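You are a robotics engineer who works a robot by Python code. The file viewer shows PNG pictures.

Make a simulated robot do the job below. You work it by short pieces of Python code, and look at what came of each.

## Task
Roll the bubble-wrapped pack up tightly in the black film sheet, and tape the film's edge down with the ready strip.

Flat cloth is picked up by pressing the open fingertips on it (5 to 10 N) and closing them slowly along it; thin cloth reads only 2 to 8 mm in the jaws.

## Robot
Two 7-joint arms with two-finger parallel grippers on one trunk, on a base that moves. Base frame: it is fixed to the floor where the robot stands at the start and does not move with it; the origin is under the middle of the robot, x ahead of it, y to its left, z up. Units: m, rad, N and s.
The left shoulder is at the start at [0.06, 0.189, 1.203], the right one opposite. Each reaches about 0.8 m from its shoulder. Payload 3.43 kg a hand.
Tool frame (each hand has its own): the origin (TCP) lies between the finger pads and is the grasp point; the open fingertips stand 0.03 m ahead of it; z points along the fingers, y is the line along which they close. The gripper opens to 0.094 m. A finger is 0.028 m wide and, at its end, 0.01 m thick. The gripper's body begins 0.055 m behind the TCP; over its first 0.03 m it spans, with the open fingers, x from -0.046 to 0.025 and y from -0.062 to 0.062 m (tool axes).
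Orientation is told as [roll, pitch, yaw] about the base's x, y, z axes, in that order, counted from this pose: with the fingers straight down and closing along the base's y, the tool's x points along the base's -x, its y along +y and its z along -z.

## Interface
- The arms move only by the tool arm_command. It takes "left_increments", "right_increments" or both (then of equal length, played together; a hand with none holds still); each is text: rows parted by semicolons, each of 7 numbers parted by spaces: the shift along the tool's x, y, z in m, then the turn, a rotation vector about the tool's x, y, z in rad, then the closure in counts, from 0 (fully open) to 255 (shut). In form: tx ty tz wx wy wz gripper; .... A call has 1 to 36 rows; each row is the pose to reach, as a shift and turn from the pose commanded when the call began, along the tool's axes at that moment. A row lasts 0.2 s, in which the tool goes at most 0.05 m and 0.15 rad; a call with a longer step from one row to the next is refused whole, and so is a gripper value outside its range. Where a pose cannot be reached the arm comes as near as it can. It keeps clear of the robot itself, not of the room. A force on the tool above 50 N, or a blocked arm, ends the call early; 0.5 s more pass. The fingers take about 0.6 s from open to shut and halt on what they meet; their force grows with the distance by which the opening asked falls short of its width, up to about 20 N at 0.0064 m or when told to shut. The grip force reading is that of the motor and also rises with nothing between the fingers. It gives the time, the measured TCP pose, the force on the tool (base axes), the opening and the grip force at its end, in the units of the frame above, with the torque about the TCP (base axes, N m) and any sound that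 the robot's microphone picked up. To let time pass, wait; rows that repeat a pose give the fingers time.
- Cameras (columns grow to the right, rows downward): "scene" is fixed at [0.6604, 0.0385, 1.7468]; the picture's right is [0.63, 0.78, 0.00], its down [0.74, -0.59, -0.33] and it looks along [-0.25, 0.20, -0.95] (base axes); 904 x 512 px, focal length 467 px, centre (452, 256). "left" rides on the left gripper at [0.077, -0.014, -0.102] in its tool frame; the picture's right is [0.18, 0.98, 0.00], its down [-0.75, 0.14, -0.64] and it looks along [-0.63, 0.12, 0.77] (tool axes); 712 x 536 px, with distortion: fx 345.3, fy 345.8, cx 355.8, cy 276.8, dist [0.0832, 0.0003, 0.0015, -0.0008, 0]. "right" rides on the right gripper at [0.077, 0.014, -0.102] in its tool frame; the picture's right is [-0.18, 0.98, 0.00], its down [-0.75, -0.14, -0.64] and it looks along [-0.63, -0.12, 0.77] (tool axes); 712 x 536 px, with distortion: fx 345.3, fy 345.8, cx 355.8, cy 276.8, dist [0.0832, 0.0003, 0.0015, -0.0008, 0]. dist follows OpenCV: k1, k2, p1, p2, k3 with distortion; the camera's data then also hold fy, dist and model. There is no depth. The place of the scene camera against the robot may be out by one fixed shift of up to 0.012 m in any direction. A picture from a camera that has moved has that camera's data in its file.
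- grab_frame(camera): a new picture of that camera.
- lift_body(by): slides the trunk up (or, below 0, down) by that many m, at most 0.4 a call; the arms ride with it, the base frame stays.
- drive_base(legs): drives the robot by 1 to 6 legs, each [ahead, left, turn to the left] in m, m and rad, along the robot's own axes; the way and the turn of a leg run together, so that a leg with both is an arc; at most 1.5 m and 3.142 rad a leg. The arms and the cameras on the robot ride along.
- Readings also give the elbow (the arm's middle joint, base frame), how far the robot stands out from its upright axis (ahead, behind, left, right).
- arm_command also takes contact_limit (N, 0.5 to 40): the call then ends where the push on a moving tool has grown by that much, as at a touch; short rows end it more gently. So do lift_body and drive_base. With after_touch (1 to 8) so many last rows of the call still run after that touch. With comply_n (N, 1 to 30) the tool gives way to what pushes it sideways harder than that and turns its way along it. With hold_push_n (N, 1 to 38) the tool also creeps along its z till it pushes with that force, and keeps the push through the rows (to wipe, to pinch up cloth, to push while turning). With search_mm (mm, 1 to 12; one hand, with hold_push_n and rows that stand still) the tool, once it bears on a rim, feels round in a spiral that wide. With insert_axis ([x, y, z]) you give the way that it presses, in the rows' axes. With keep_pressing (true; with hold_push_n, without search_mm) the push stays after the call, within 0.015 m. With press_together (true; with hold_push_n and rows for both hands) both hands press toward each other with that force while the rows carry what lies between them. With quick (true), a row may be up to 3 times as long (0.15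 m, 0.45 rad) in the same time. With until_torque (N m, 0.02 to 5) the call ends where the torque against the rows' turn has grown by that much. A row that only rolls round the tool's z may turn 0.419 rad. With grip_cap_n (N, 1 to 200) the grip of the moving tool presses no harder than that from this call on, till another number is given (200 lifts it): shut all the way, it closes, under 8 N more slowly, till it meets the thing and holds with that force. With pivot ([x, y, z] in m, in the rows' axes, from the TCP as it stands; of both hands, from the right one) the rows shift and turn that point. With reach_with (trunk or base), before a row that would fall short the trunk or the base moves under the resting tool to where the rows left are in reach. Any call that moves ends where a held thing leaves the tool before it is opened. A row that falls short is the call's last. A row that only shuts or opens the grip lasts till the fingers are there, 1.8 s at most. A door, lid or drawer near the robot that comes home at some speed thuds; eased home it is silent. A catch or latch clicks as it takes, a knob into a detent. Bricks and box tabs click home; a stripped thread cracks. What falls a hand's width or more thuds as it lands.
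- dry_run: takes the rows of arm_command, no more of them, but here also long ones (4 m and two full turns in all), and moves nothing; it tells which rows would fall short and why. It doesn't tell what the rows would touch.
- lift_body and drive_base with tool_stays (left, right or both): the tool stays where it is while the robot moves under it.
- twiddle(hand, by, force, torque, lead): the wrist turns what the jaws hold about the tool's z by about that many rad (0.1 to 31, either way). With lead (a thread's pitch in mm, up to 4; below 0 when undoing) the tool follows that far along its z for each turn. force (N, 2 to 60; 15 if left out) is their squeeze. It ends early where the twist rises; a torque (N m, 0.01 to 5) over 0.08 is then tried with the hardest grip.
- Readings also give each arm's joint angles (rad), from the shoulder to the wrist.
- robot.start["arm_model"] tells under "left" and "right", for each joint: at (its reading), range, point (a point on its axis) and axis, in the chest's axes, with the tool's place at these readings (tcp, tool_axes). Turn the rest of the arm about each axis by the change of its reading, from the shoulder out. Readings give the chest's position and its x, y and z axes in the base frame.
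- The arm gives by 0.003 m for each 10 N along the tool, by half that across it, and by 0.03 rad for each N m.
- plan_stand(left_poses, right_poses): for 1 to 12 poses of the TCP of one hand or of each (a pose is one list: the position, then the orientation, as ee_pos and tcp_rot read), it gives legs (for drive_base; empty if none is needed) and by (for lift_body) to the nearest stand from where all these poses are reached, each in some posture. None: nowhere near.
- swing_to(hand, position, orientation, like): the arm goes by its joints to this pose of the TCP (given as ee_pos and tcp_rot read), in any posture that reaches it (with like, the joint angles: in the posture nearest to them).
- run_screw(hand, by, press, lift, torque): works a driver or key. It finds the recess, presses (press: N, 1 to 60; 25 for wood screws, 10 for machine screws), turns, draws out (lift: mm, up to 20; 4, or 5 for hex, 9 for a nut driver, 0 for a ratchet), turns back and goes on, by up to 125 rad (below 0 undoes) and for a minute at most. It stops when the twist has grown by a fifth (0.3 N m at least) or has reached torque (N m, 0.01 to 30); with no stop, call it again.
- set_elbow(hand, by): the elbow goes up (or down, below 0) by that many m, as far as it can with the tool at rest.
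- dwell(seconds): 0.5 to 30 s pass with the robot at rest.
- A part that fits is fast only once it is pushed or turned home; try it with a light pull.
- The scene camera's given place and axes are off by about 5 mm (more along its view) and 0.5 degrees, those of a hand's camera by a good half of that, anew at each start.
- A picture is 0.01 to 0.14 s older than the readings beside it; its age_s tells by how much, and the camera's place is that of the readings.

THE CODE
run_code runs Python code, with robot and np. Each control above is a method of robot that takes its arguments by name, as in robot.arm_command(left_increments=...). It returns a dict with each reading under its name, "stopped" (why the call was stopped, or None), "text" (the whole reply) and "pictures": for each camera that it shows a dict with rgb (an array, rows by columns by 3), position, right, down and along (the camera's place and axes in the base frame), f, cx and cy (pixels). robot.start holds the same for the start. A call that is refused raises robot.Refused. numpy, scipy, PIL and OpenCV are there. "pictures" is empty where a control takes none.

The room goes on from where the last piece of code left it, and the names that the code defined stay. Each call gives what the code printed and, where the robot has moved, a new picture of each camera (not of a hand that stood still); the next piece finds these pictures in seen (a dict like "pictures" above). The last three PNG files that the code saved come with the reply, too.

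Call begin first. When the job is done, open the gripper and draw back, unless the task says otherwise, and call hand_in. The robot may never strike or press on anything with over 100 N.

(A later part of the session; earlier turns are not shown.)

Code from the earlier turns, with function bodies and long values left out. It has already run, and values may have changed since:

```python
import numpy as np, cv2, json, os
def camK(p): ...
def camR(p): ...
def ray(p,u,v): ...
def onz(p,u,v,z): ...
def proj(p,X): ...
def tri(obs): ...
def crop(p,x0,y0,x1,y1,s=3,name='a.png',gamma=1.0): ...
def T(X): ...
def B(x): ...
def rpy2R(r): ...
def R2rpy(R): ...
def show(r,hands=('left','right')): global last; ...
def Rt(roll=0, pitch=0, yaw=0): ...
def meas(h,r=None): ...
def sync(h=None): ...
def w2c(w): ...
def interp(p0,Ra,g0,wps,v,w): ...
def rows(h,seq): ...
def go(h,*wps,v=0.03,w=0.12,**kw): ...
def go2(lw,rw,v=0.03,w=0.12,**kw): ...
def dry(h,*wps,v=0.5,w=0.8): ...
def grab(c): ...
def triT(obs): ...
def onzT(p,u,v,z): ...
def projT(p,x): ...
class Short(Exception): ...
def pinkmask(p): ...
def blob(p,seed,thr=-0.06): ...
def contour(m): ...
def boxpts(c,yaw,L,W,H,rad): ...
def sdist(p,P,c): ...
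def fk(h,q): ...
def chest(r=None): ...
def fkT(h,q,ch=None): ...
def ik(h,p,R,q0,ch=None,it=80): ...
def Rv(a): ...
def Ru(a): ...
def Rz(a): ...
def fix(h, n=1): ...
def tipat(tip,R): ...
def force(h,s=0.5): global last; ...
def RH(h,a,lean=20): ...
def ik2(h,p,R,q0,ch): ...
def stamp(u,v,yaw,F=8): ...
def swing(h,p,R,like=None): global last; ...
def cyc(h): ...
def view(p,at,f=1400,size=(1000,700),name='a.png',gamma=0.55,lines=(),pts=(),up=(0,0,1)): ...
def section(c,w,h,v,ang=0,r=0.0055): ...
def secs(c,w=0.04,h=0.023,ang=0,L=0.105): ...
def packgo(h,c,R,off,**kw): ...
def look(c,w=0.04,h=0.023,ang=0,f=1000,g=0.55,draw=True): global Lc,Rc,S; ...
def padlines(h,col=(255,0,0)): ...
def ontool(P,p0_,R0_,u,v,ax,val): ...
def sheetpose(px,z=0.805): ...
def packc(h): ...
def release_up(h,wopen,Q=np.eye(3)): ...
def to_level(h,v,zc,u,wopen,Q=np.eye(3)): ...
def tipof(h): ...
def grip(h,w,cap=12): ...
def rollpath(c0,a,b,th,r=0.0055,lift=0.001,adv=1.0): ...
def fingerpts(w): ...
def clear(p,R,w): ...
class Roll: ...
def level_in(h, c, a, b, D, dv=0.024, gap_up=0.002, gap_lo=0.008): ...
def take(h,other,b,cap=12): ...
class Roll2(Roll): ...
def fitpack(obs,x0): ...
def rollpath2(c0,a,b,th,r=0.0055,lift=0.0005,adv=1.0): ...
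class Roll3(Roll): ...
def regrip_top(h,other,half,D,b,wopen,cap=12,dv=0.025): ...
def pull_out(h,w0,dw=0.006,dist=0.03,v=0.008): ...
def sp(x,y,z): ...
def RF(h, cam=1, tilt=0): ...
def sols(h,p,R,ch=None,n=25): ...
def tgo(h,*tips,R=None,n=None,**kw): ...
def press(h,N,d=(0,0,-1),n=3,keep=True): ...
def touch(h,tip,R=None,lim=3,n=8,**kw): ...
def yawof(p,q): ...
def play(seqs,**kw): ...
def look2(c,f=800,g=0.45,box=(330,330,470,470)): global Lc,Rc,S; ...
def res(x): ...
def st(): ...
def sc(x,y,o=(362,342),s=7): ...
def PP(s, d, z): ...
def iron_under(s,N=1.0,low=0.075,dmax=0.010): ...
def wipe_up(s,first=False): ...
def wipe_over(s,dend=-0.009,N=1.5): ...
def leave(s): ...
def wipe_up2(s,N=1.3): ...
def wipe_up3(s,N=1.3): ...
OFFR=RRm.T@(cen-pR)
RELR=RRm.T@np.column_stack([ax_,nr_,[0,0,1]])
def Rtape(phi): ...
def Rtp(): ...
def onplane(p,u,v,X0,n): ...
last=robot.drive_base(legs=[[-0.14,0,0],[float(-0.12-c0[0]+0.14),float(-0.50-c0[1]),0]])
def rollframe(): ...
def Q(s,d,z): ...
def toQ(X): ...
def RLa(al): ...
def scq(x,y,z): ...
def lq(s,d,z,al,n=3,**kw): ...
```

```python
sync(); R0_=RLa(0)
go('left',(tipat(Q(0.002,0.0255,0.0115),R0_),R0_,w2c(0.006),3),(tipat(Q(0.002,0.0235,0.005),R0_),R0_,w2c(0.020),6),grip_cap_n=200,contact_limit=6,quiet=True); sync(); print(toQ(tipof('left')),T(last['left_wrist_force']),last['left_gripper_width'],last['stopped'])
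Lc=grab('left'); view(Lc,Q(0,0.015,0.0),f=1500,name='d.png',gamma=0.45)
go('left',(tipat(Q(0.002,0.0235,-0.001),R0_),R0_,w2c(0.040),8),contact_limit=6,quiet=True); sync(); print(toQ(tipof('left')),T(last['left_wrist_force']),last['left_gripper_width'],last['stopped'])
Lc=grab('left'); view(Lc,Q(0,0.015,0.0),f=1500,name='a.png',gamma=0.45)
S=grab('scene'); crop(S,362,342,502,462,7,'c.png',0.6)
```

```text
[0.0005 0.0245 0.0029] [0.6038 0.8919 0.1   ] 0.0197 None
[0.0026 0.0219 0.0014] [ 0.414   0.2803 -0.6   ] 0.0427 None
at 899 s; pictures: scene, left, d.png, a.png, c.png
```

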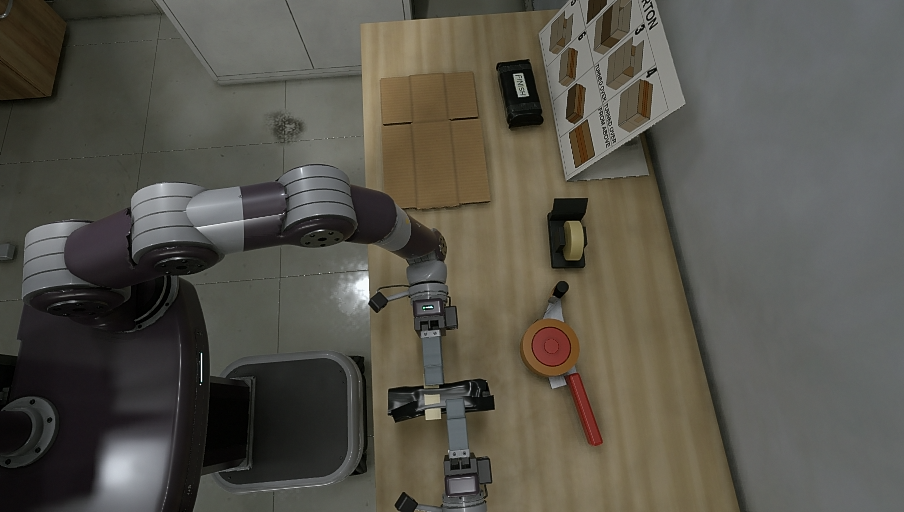

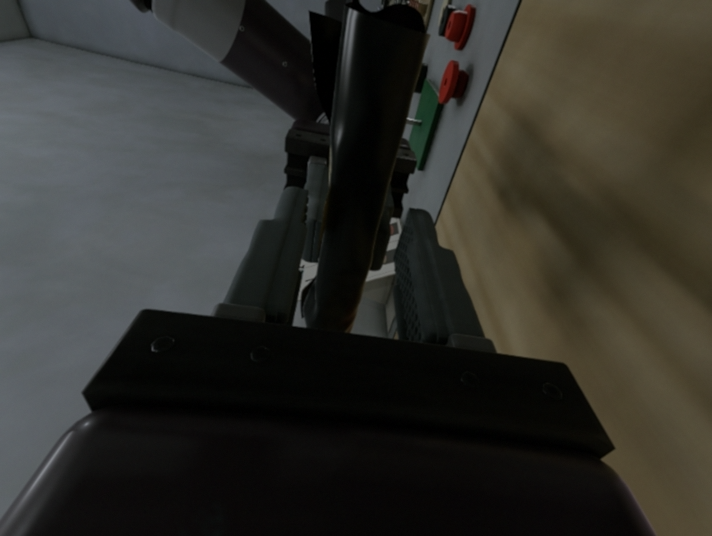

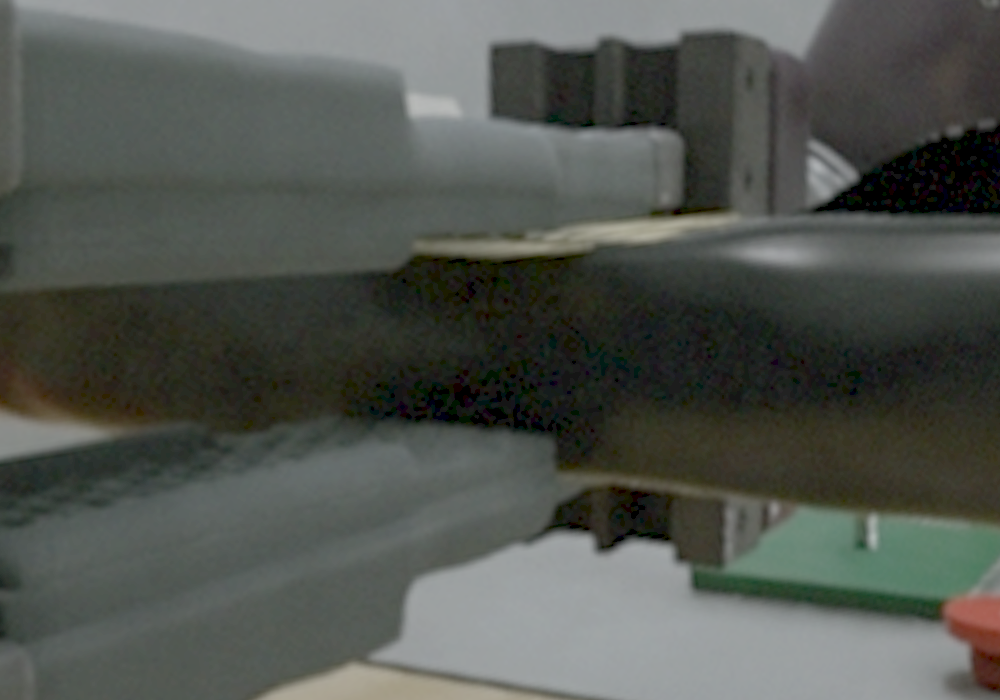

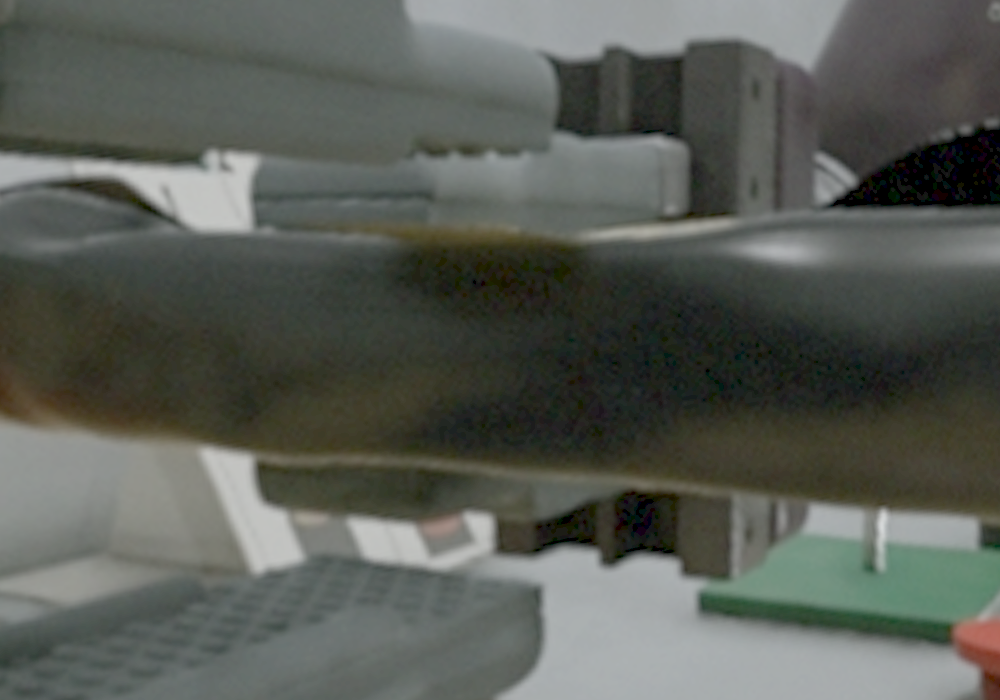

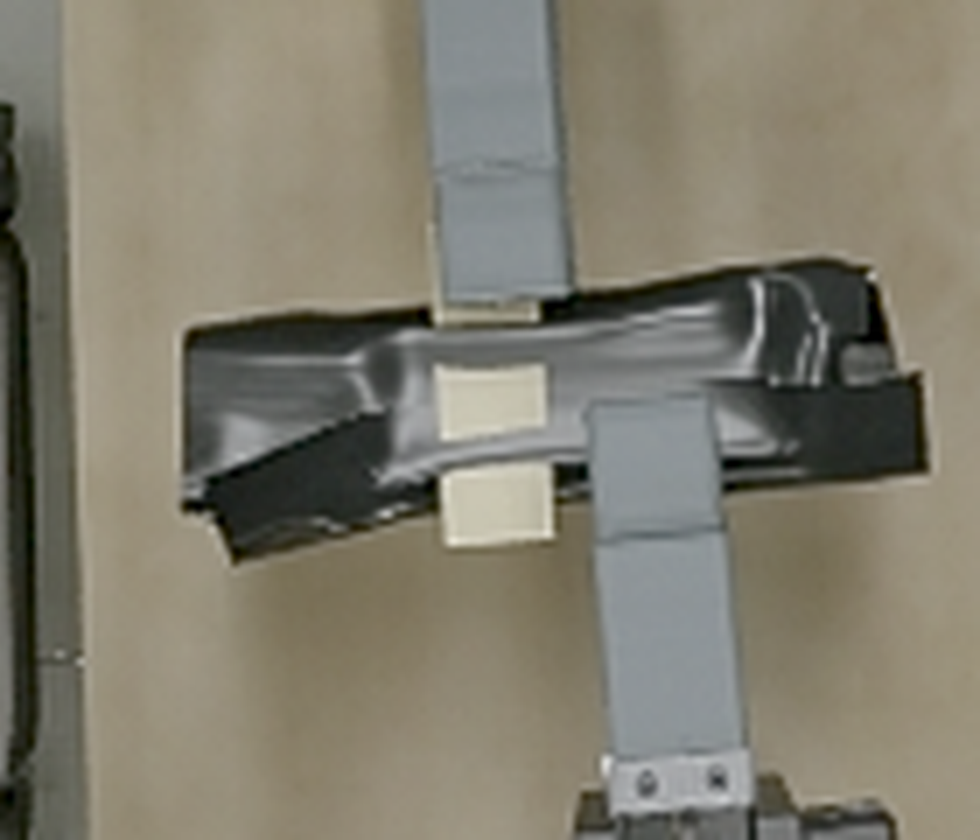

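```python
def lsq(s,d,N=15,z=0.0003,hold=5,wopen=0.036):
    R0_=RLa(0)
    go('left',(tipat(Q(s,d,z),R0_),R0_,None,6),(None,None,None,1),contact_limit=4,quiet=True); fix('left')
    go('left',(None,None,w2c(0.030),3),(None,None,w2c(0.015),3),(None,None,None,hold),grip_cap_n=N,quiet=True); sync()
    print('  squeeze at',toQ(tipof('left')),'w',last['left_gripper_width'],'gf',last['left_finger_force'],'F',T(last['left_wrist_force']).round(1),T(last['right_wrist_force']).round(1))
    Lq=grab('left')
    go('left',(None,None,w2c(wopen),3),(None,None,None,1),grip_cap_n=200,quiet=True); sync()
    return Lq
lsq(-0.003,-0.015)
Lq=lsq(-0.003,0.0)
view(Lq,Q(0,0.0,0.005),f=1300,name='d.png',gamma=0.45)
lq(-0.003,0.075,0.003,0,n=6)
a,b=look2(Q(0,0,0.005),f=1300)
```

```text
squeeze at [-0.005  -0.0117  0.0013] w 0.0303 gf 13.8 F [ 0.2 -0.1 -0.6] [0.2 0.2 4.6]
  squeeze at [-0.0023 -0.0001  0.0006] w 0.0261 gf 13.7 F [-0.9  0.6  4. ] [ 0.8 -0.2 -3.8]
  tipQ [-0.0044  0.0743  0.0023] F [-0.1  0.1  0. ] 0.0363
scene crop origin 363 340
at 914 s; pictures: scene, left, a.png, b.png, c.png
```

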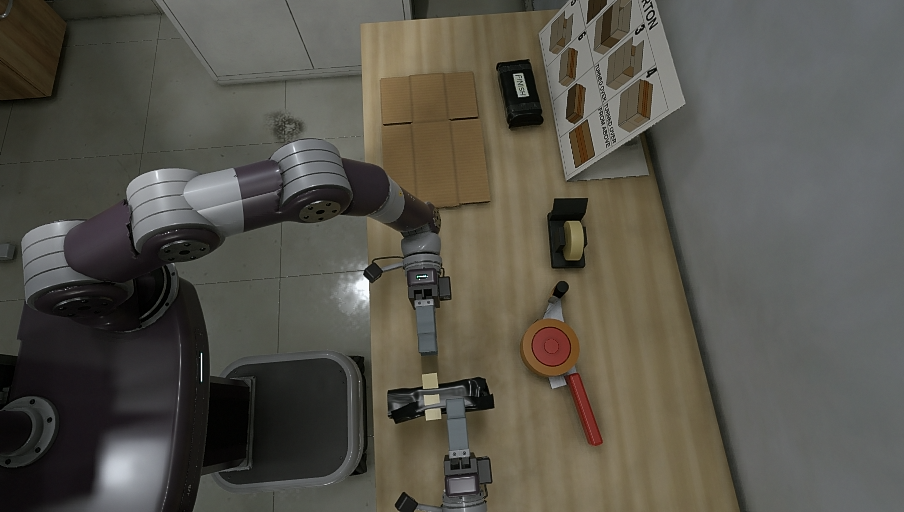

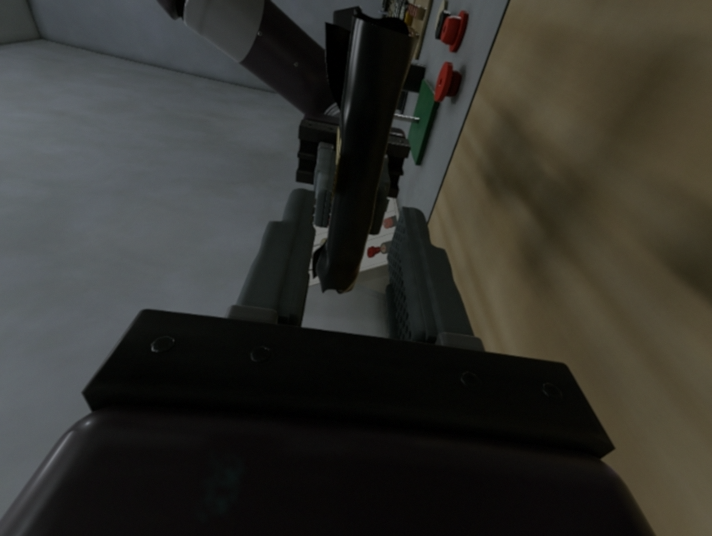

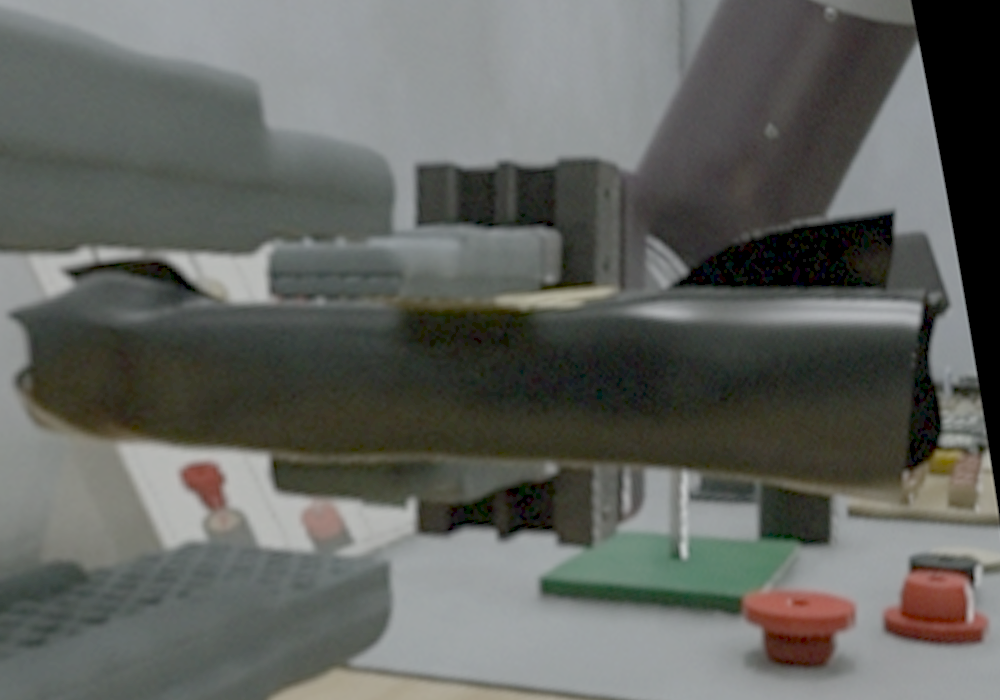

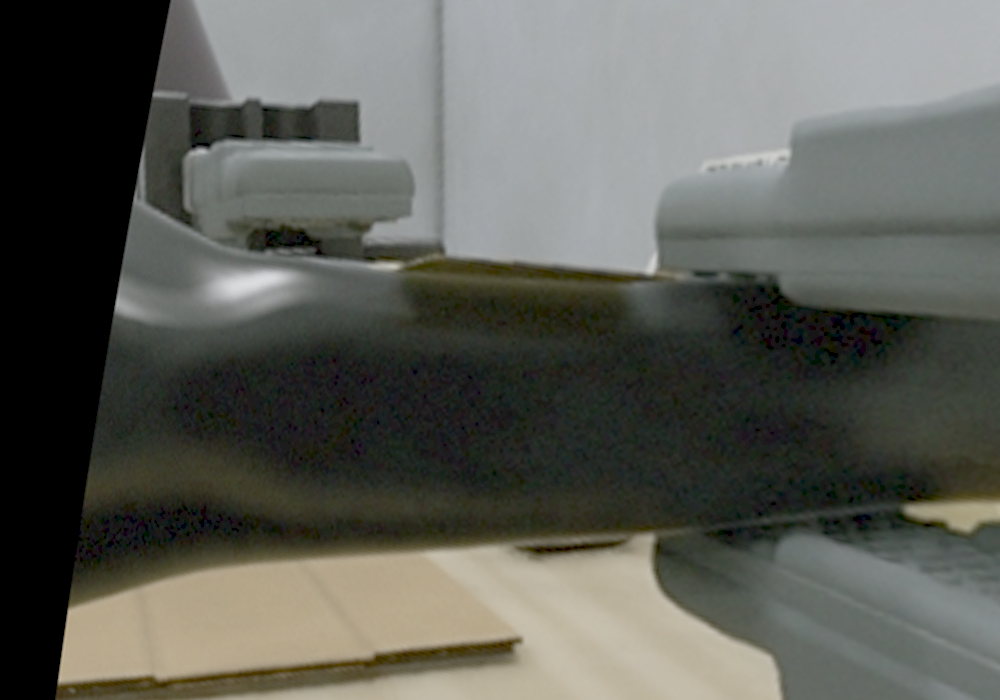

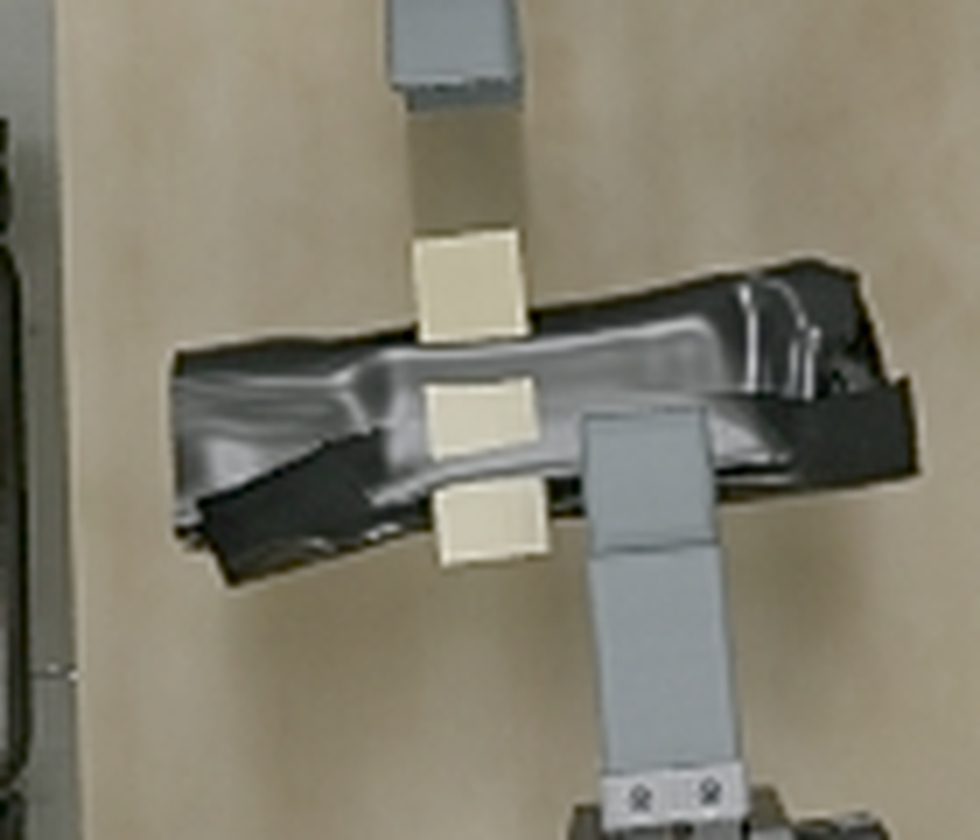

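```python
def turn_in_hand(deg,about=(0.032,-0.008,0)):
    global OFFR,RELR
    a_=np.array(about); OFFR=OFFR+RELR@(a_-Rz(deg)@a_); RELR=RELR@Rz(deg)
turn_in_hand(2.3)
sync()
wp=[(tipat(Q(-0.003,0.065,0.05),RLa(40)),RLa(40),w2c(0.05)),(tipat(Q(-0.003,0.0,0.045),RLa(90)),RLa(90)),(None,None,None,1)]
go('left',*wp,v=0.015,w=0.1,quiet=True); fix('left'); print(toQ(tipof('left')))
lq(-0.003,-0.0003,0.022,90,n=4,contact_limit=3)
a,b=look2(Q(0,0,0.01),f=1300)
```

```text
DRY: left hand would fall short: row 13, 14, 15, 16, 17 (row 13: joint 7 at its end (1 is at the shoulder); short by 0.006 m and 0.07 rad; another posture of the arm reaches the last pose; with reach_with the robot looks for a place from which the rows are in reach)
Traceback (most recent call last):
  File "code5", line 47, in go
    return play({h:interp(*CMD[h],GR[h],wps,v,w)},**kw)
  File "code100", line 5, in play
    with contextlib.redirect_stdout(buf): return _p3(seqs,**kw)
                                                 ~~~^^^^^^^^^^^
  File "code35", line 27, in play
    with contextlib.redirect_stdout(buf): return _p2(seqs,**kw)
                                                 ~~~^^^^^^^^^^^
  File "code30", line 7, in play
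    if 'fall short' in r['text']: print('DRY:',r['text']); raise Short('dry')
                                                           ^^^^^^^^^^^^^^^^^^
Short: dry
at 914 s; pictures: scene
```

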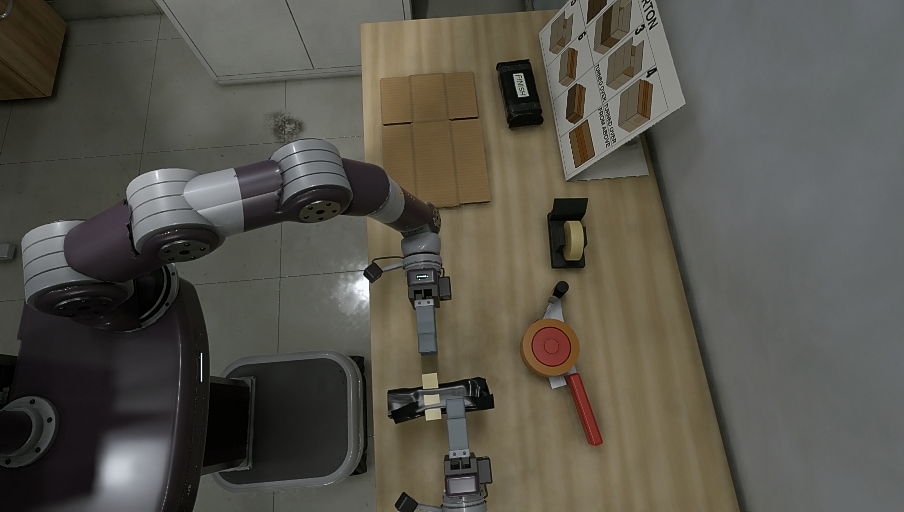

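```python
sync(); c_,F_=rollframe()
Fw=Ru(-35); Rw=Fw@RELR.T
go('right',(c_-Rw@OFFR,Rw,None,8),(None,None,None,1),v=0.015,w=0.1,quiet=True); sync(); print(rollframe())
wp=[(tipat(Q(-0.003,0.065,0.06),RLa(60)),RLa(60),w2c(0.05)),(tipat(Q(-0.003,0.0,0.045),RLa(90)),RLa(90)),(None,None,None,1)]
go('left',*wp,v=0.015,w=0.1,quiet=True); fix('left'); print(toQ(tipof('left')))
lq(-0.003,-0.0003,0.022,90,n=4,contact_limit=3)
a,b=look2(Q(0,0,0.01),f=1300)
```

```text
(array([ 0.3711, -0.5012,  0.9691]), array([[ 1.    , -0.0003, -0.0041],
       [ 0.0027,  0.8171,  0.5765],
       [ 0.0032, -0.5765,  0.8171]]))
[-0.0032  0.0001  0.0448]
  tipQ [-0.0025 -0.0014  0.0236] F [ 0.2 -0.2  0.5] 0.0499
scene crop origin 363 336
at 921 s; pictures: scene, right, left, a.png, b.png, c.png
```

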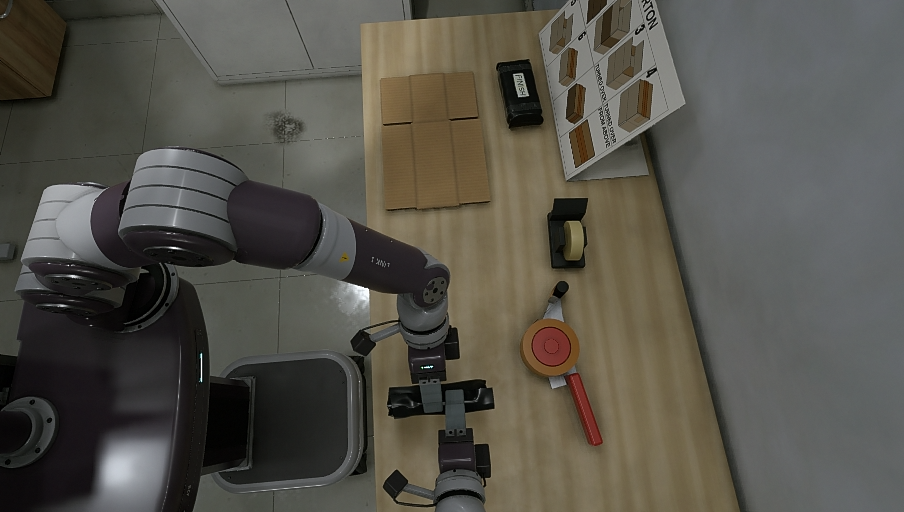

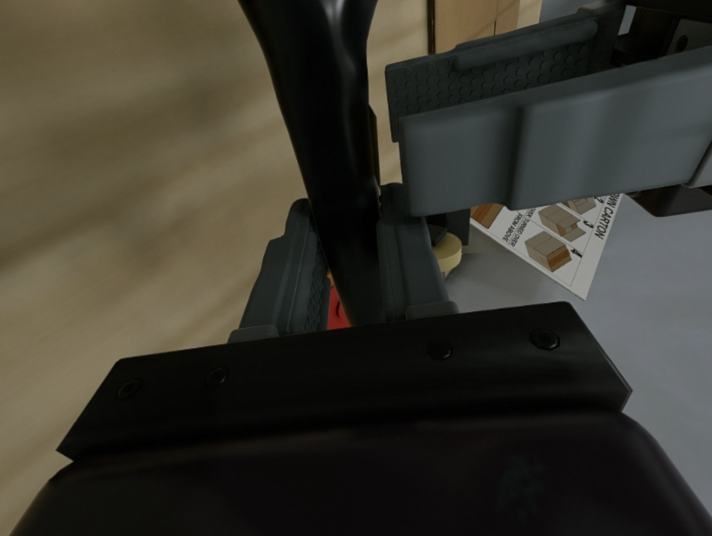

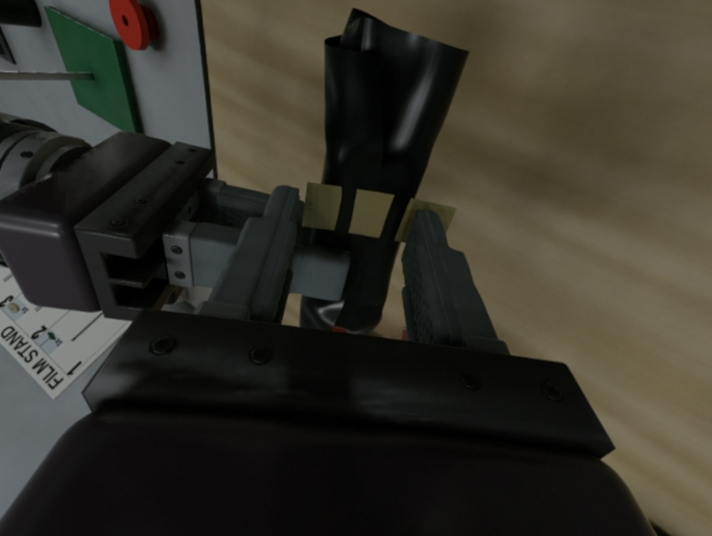

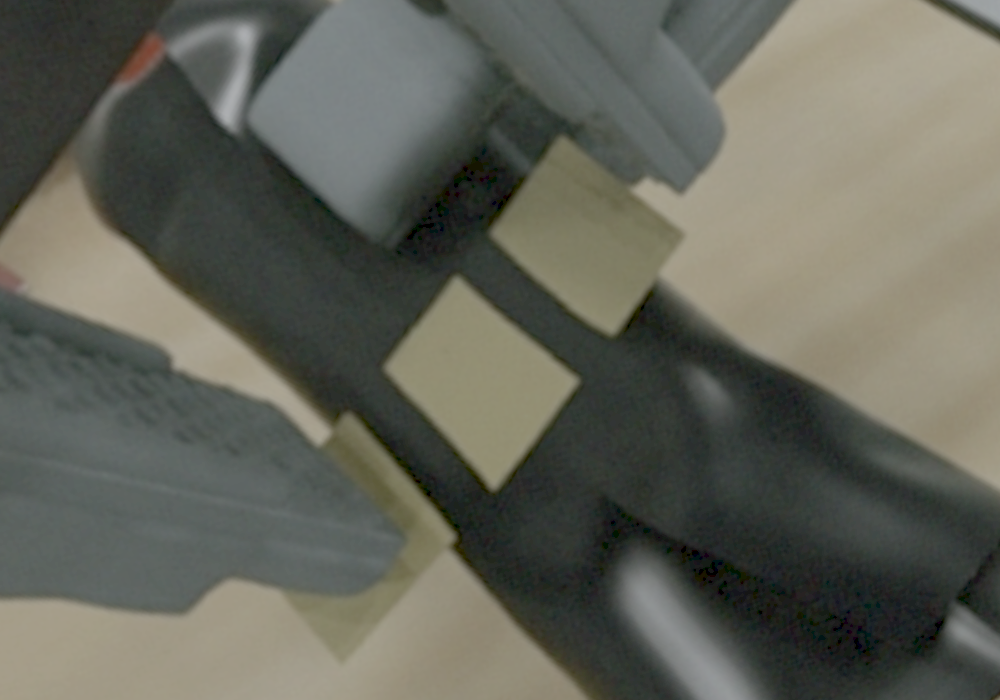

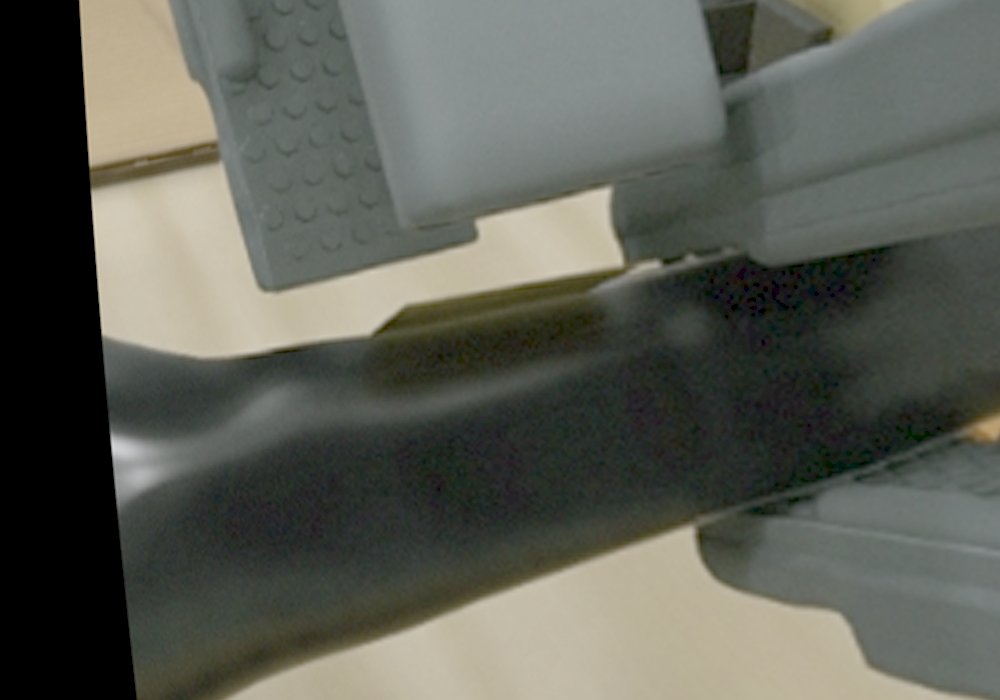

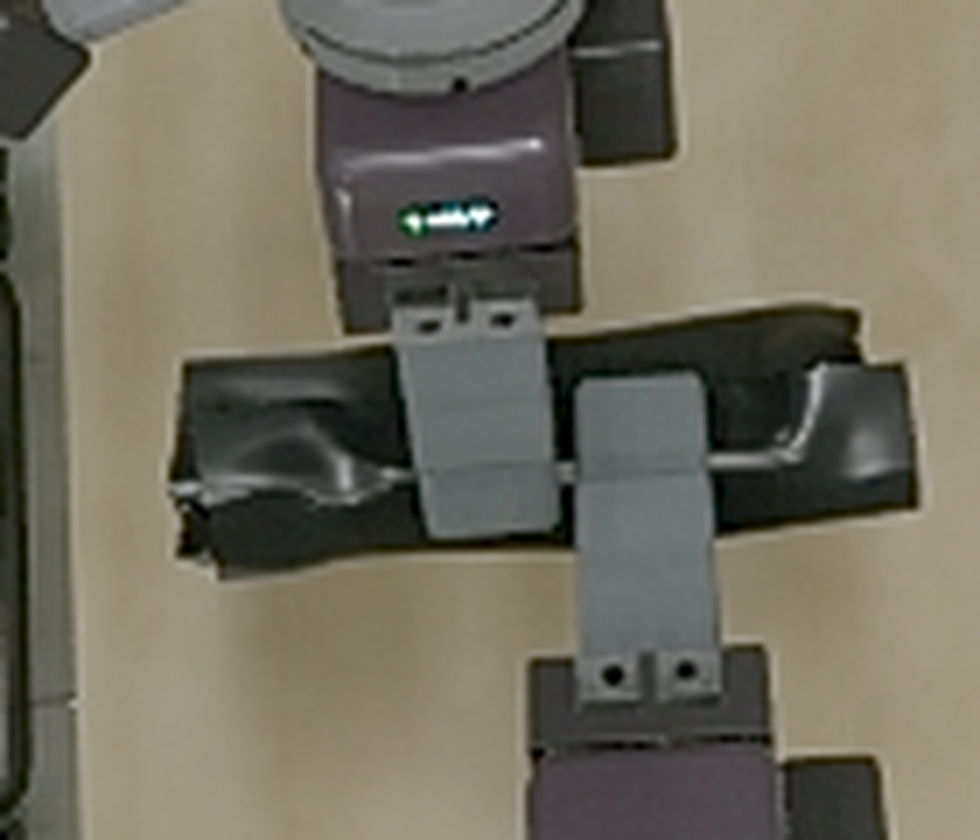

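```python
R9=RLa(90)
go('left',(tipat(Q(-0.003,-0.0008,0.020),R9),R9,w2c(0.046),3),(None,None,None,1),quiet=True); fix('left'); print(toQ(tipof('left')),last['left_gripper_width'])
lq(-0.003,-0.0008,-0.006,90,n=12,contact_limit=4); print(last['stopped'])
a,b=look2(Q(0,0,0.005),f=1300)
```

```text
[-0.0029 -0.0019  0.0192] 0.0458
t=924.0 stop=stopped in row 6 (left hand): touch
 left T=[ 0.368  -0.4789  1.0036] z=[ 0.   -0.57 -0.82] F=[0.1 0.1 0.9] w=0.0458 gf=0.2
  tipQ [-0.003  -0.0021  0.0133] F [0.1 0.1 0.9] 0.0458
stopped in row 6 (left hand): the force on the tool changed by as much as was asked; the commanded pose now lies on the row's line, as far along as the tool got
scene crop origin 363 338
at 924 s; pictures: scene, left, a.png, b.png, c.png
```

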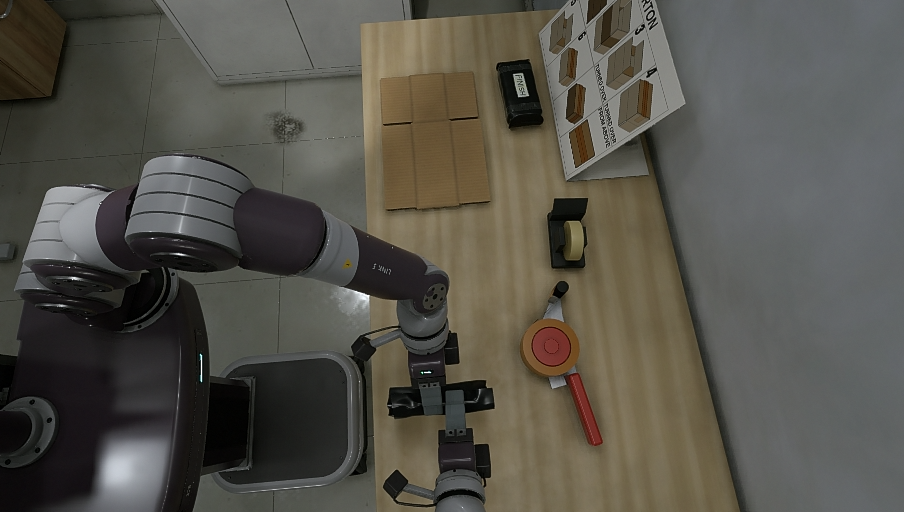

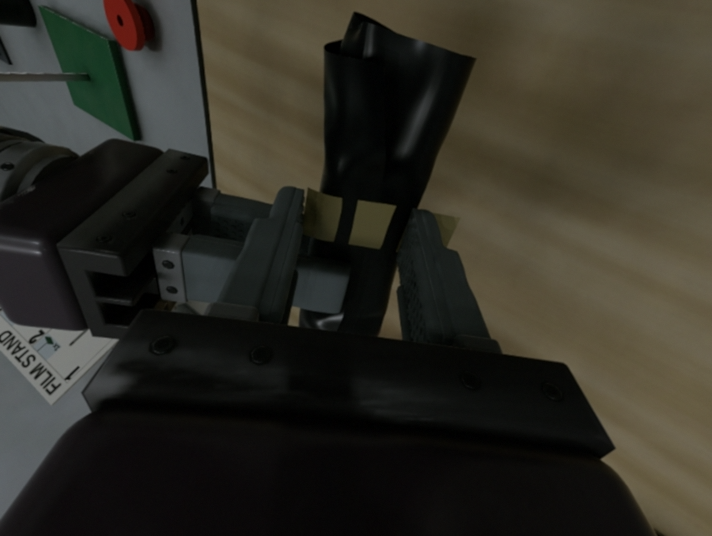

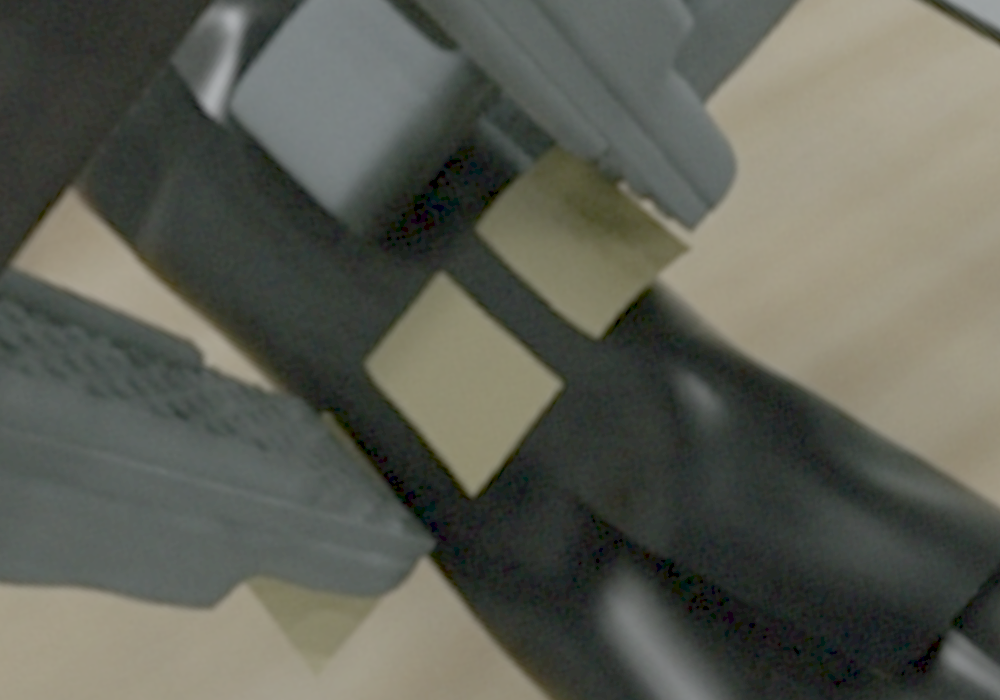

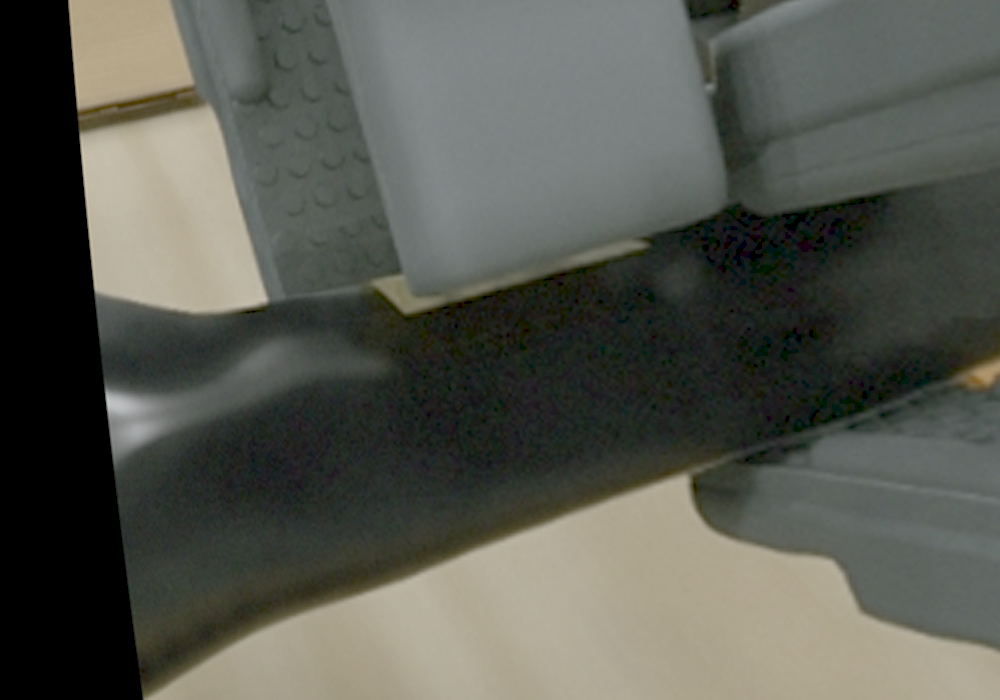

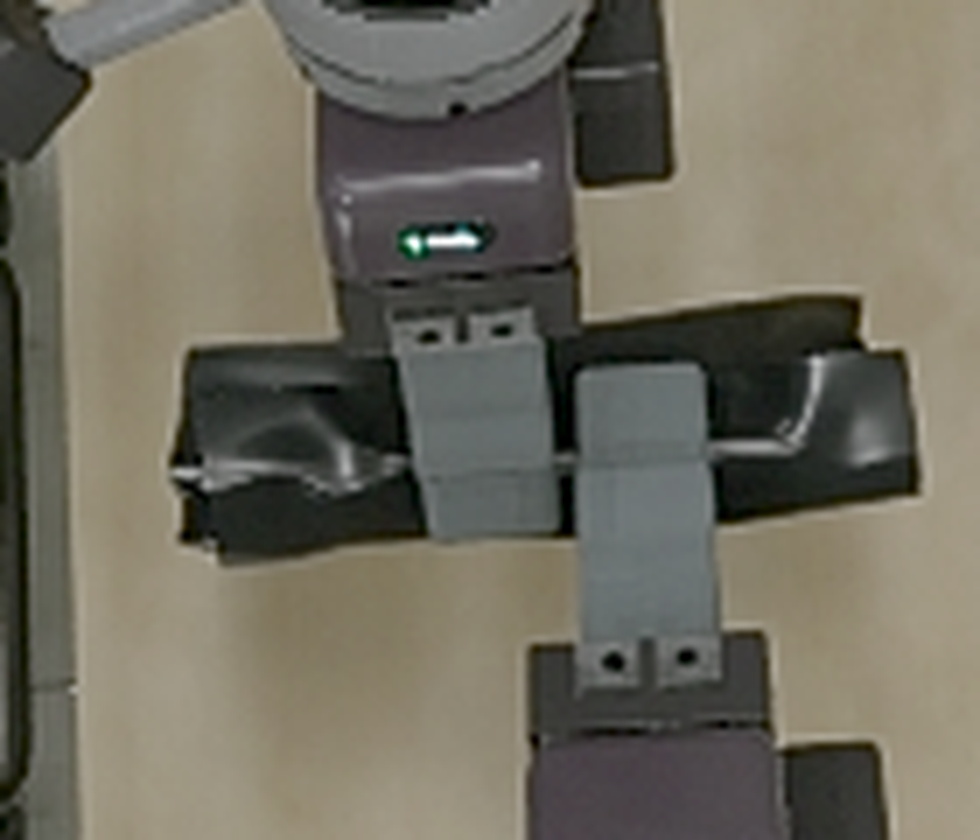

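```python
go('left',(tipat(Q(-0.003,0.0,0.015),R9),R9,w2c(0.0495),3),(None,None,None,1),quiet=True); sync(); print(toQ(tipof('left')),last['left_gripper_width'])
lq(-0.003,0.0,0.004,90,n=8,contact_limit=5); print(last['stopped'])
a,b=look2(Q(0,0,0.005),f=1300)
```

```text
[-0.0026 -0.0007  0.017 ] 0.049
  tipQ [-0.0038  0.0017  0.0055] F [-1.3  4.3  2.2] 0.0496
None
scene crop origin 363 339
at 927 s; pictures: scene, left, a.png, b.png, c.png
```

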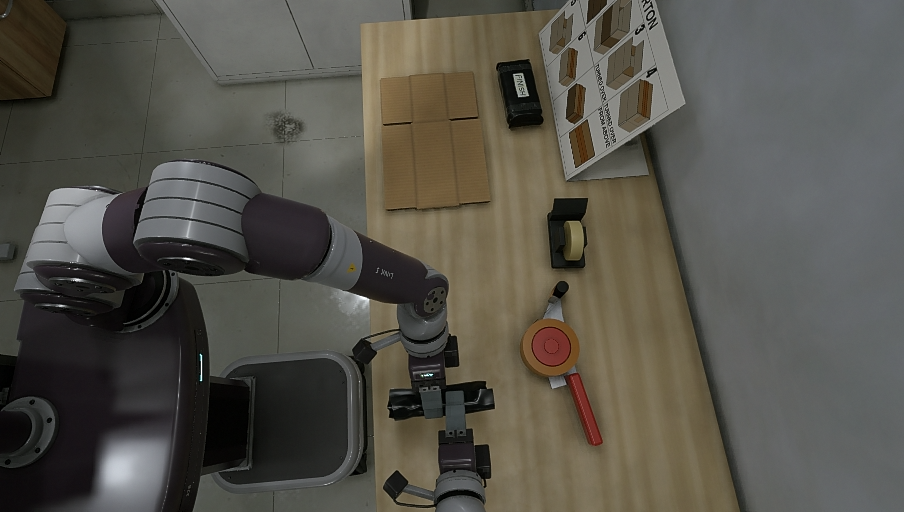

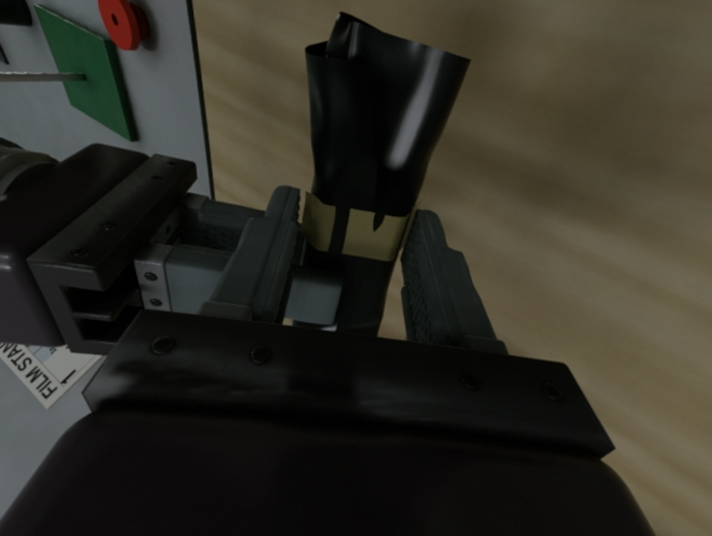

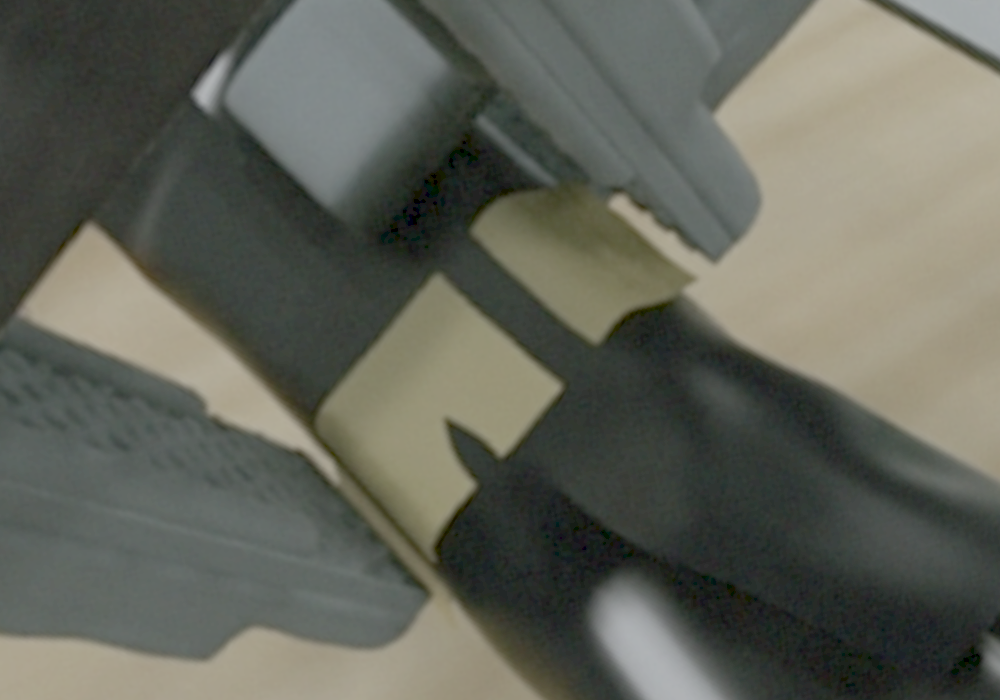

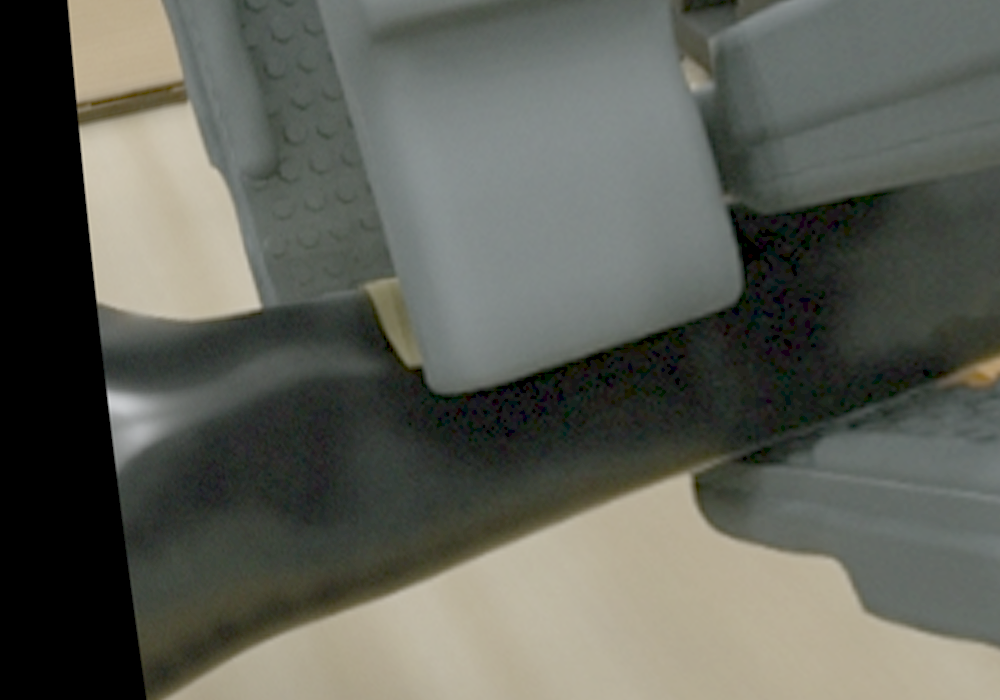

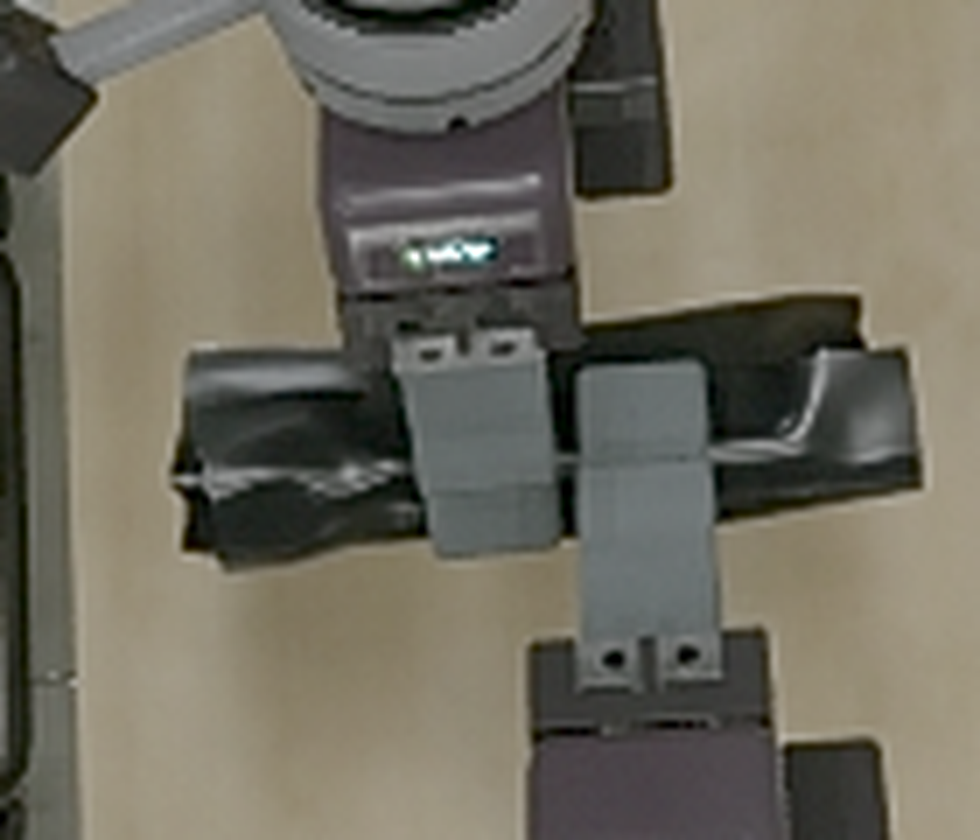

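```python
go('left',(tipat(Q(-0.0035,0.0025,0.0055),R9),R9,w2c(0.053),3),(None,None,None,1),quiet=True); sync(); print(toQ(tipof('left')),last['left_gripper_width'],rollframe()[1].T@force('left'))
lq(-0.0035,0.0025,-0.006,90,n=8,contact_limit=5); print(last['stopped'],rollframe()[1].T@force('left'))
go('left',(None,None,w2c(0.049),3),(None,None,w2c(0.035),4),(None,None,None,3),grip_cap_n=6,quiet=True); sync(); print(toQ(tipof('left')),last['left_gripper_width'],last['left_finger_force'],rollframe()[1].T@force('left'))
a,b=look2(Q(0,0,0.005),f=1300)
```

```text
[-0.0035  0.0005  0.0033] 0.0534 [-0.1058 -0.6832  0.6181]
  tipQ [-0.0018  0.0021 -0.0049] F [ 0.3 -0.4  0.1] 0.0534
None [ 0.2759  0.0135 -0.7305]
[-0.0021  0.0028 -0.0051] 0.0442 3.6 [-0.6947  0.2843  0.4545]
scene crop origin 363 338
at 935 s; pictures: scene, left, a.png, b.png, c.png
```

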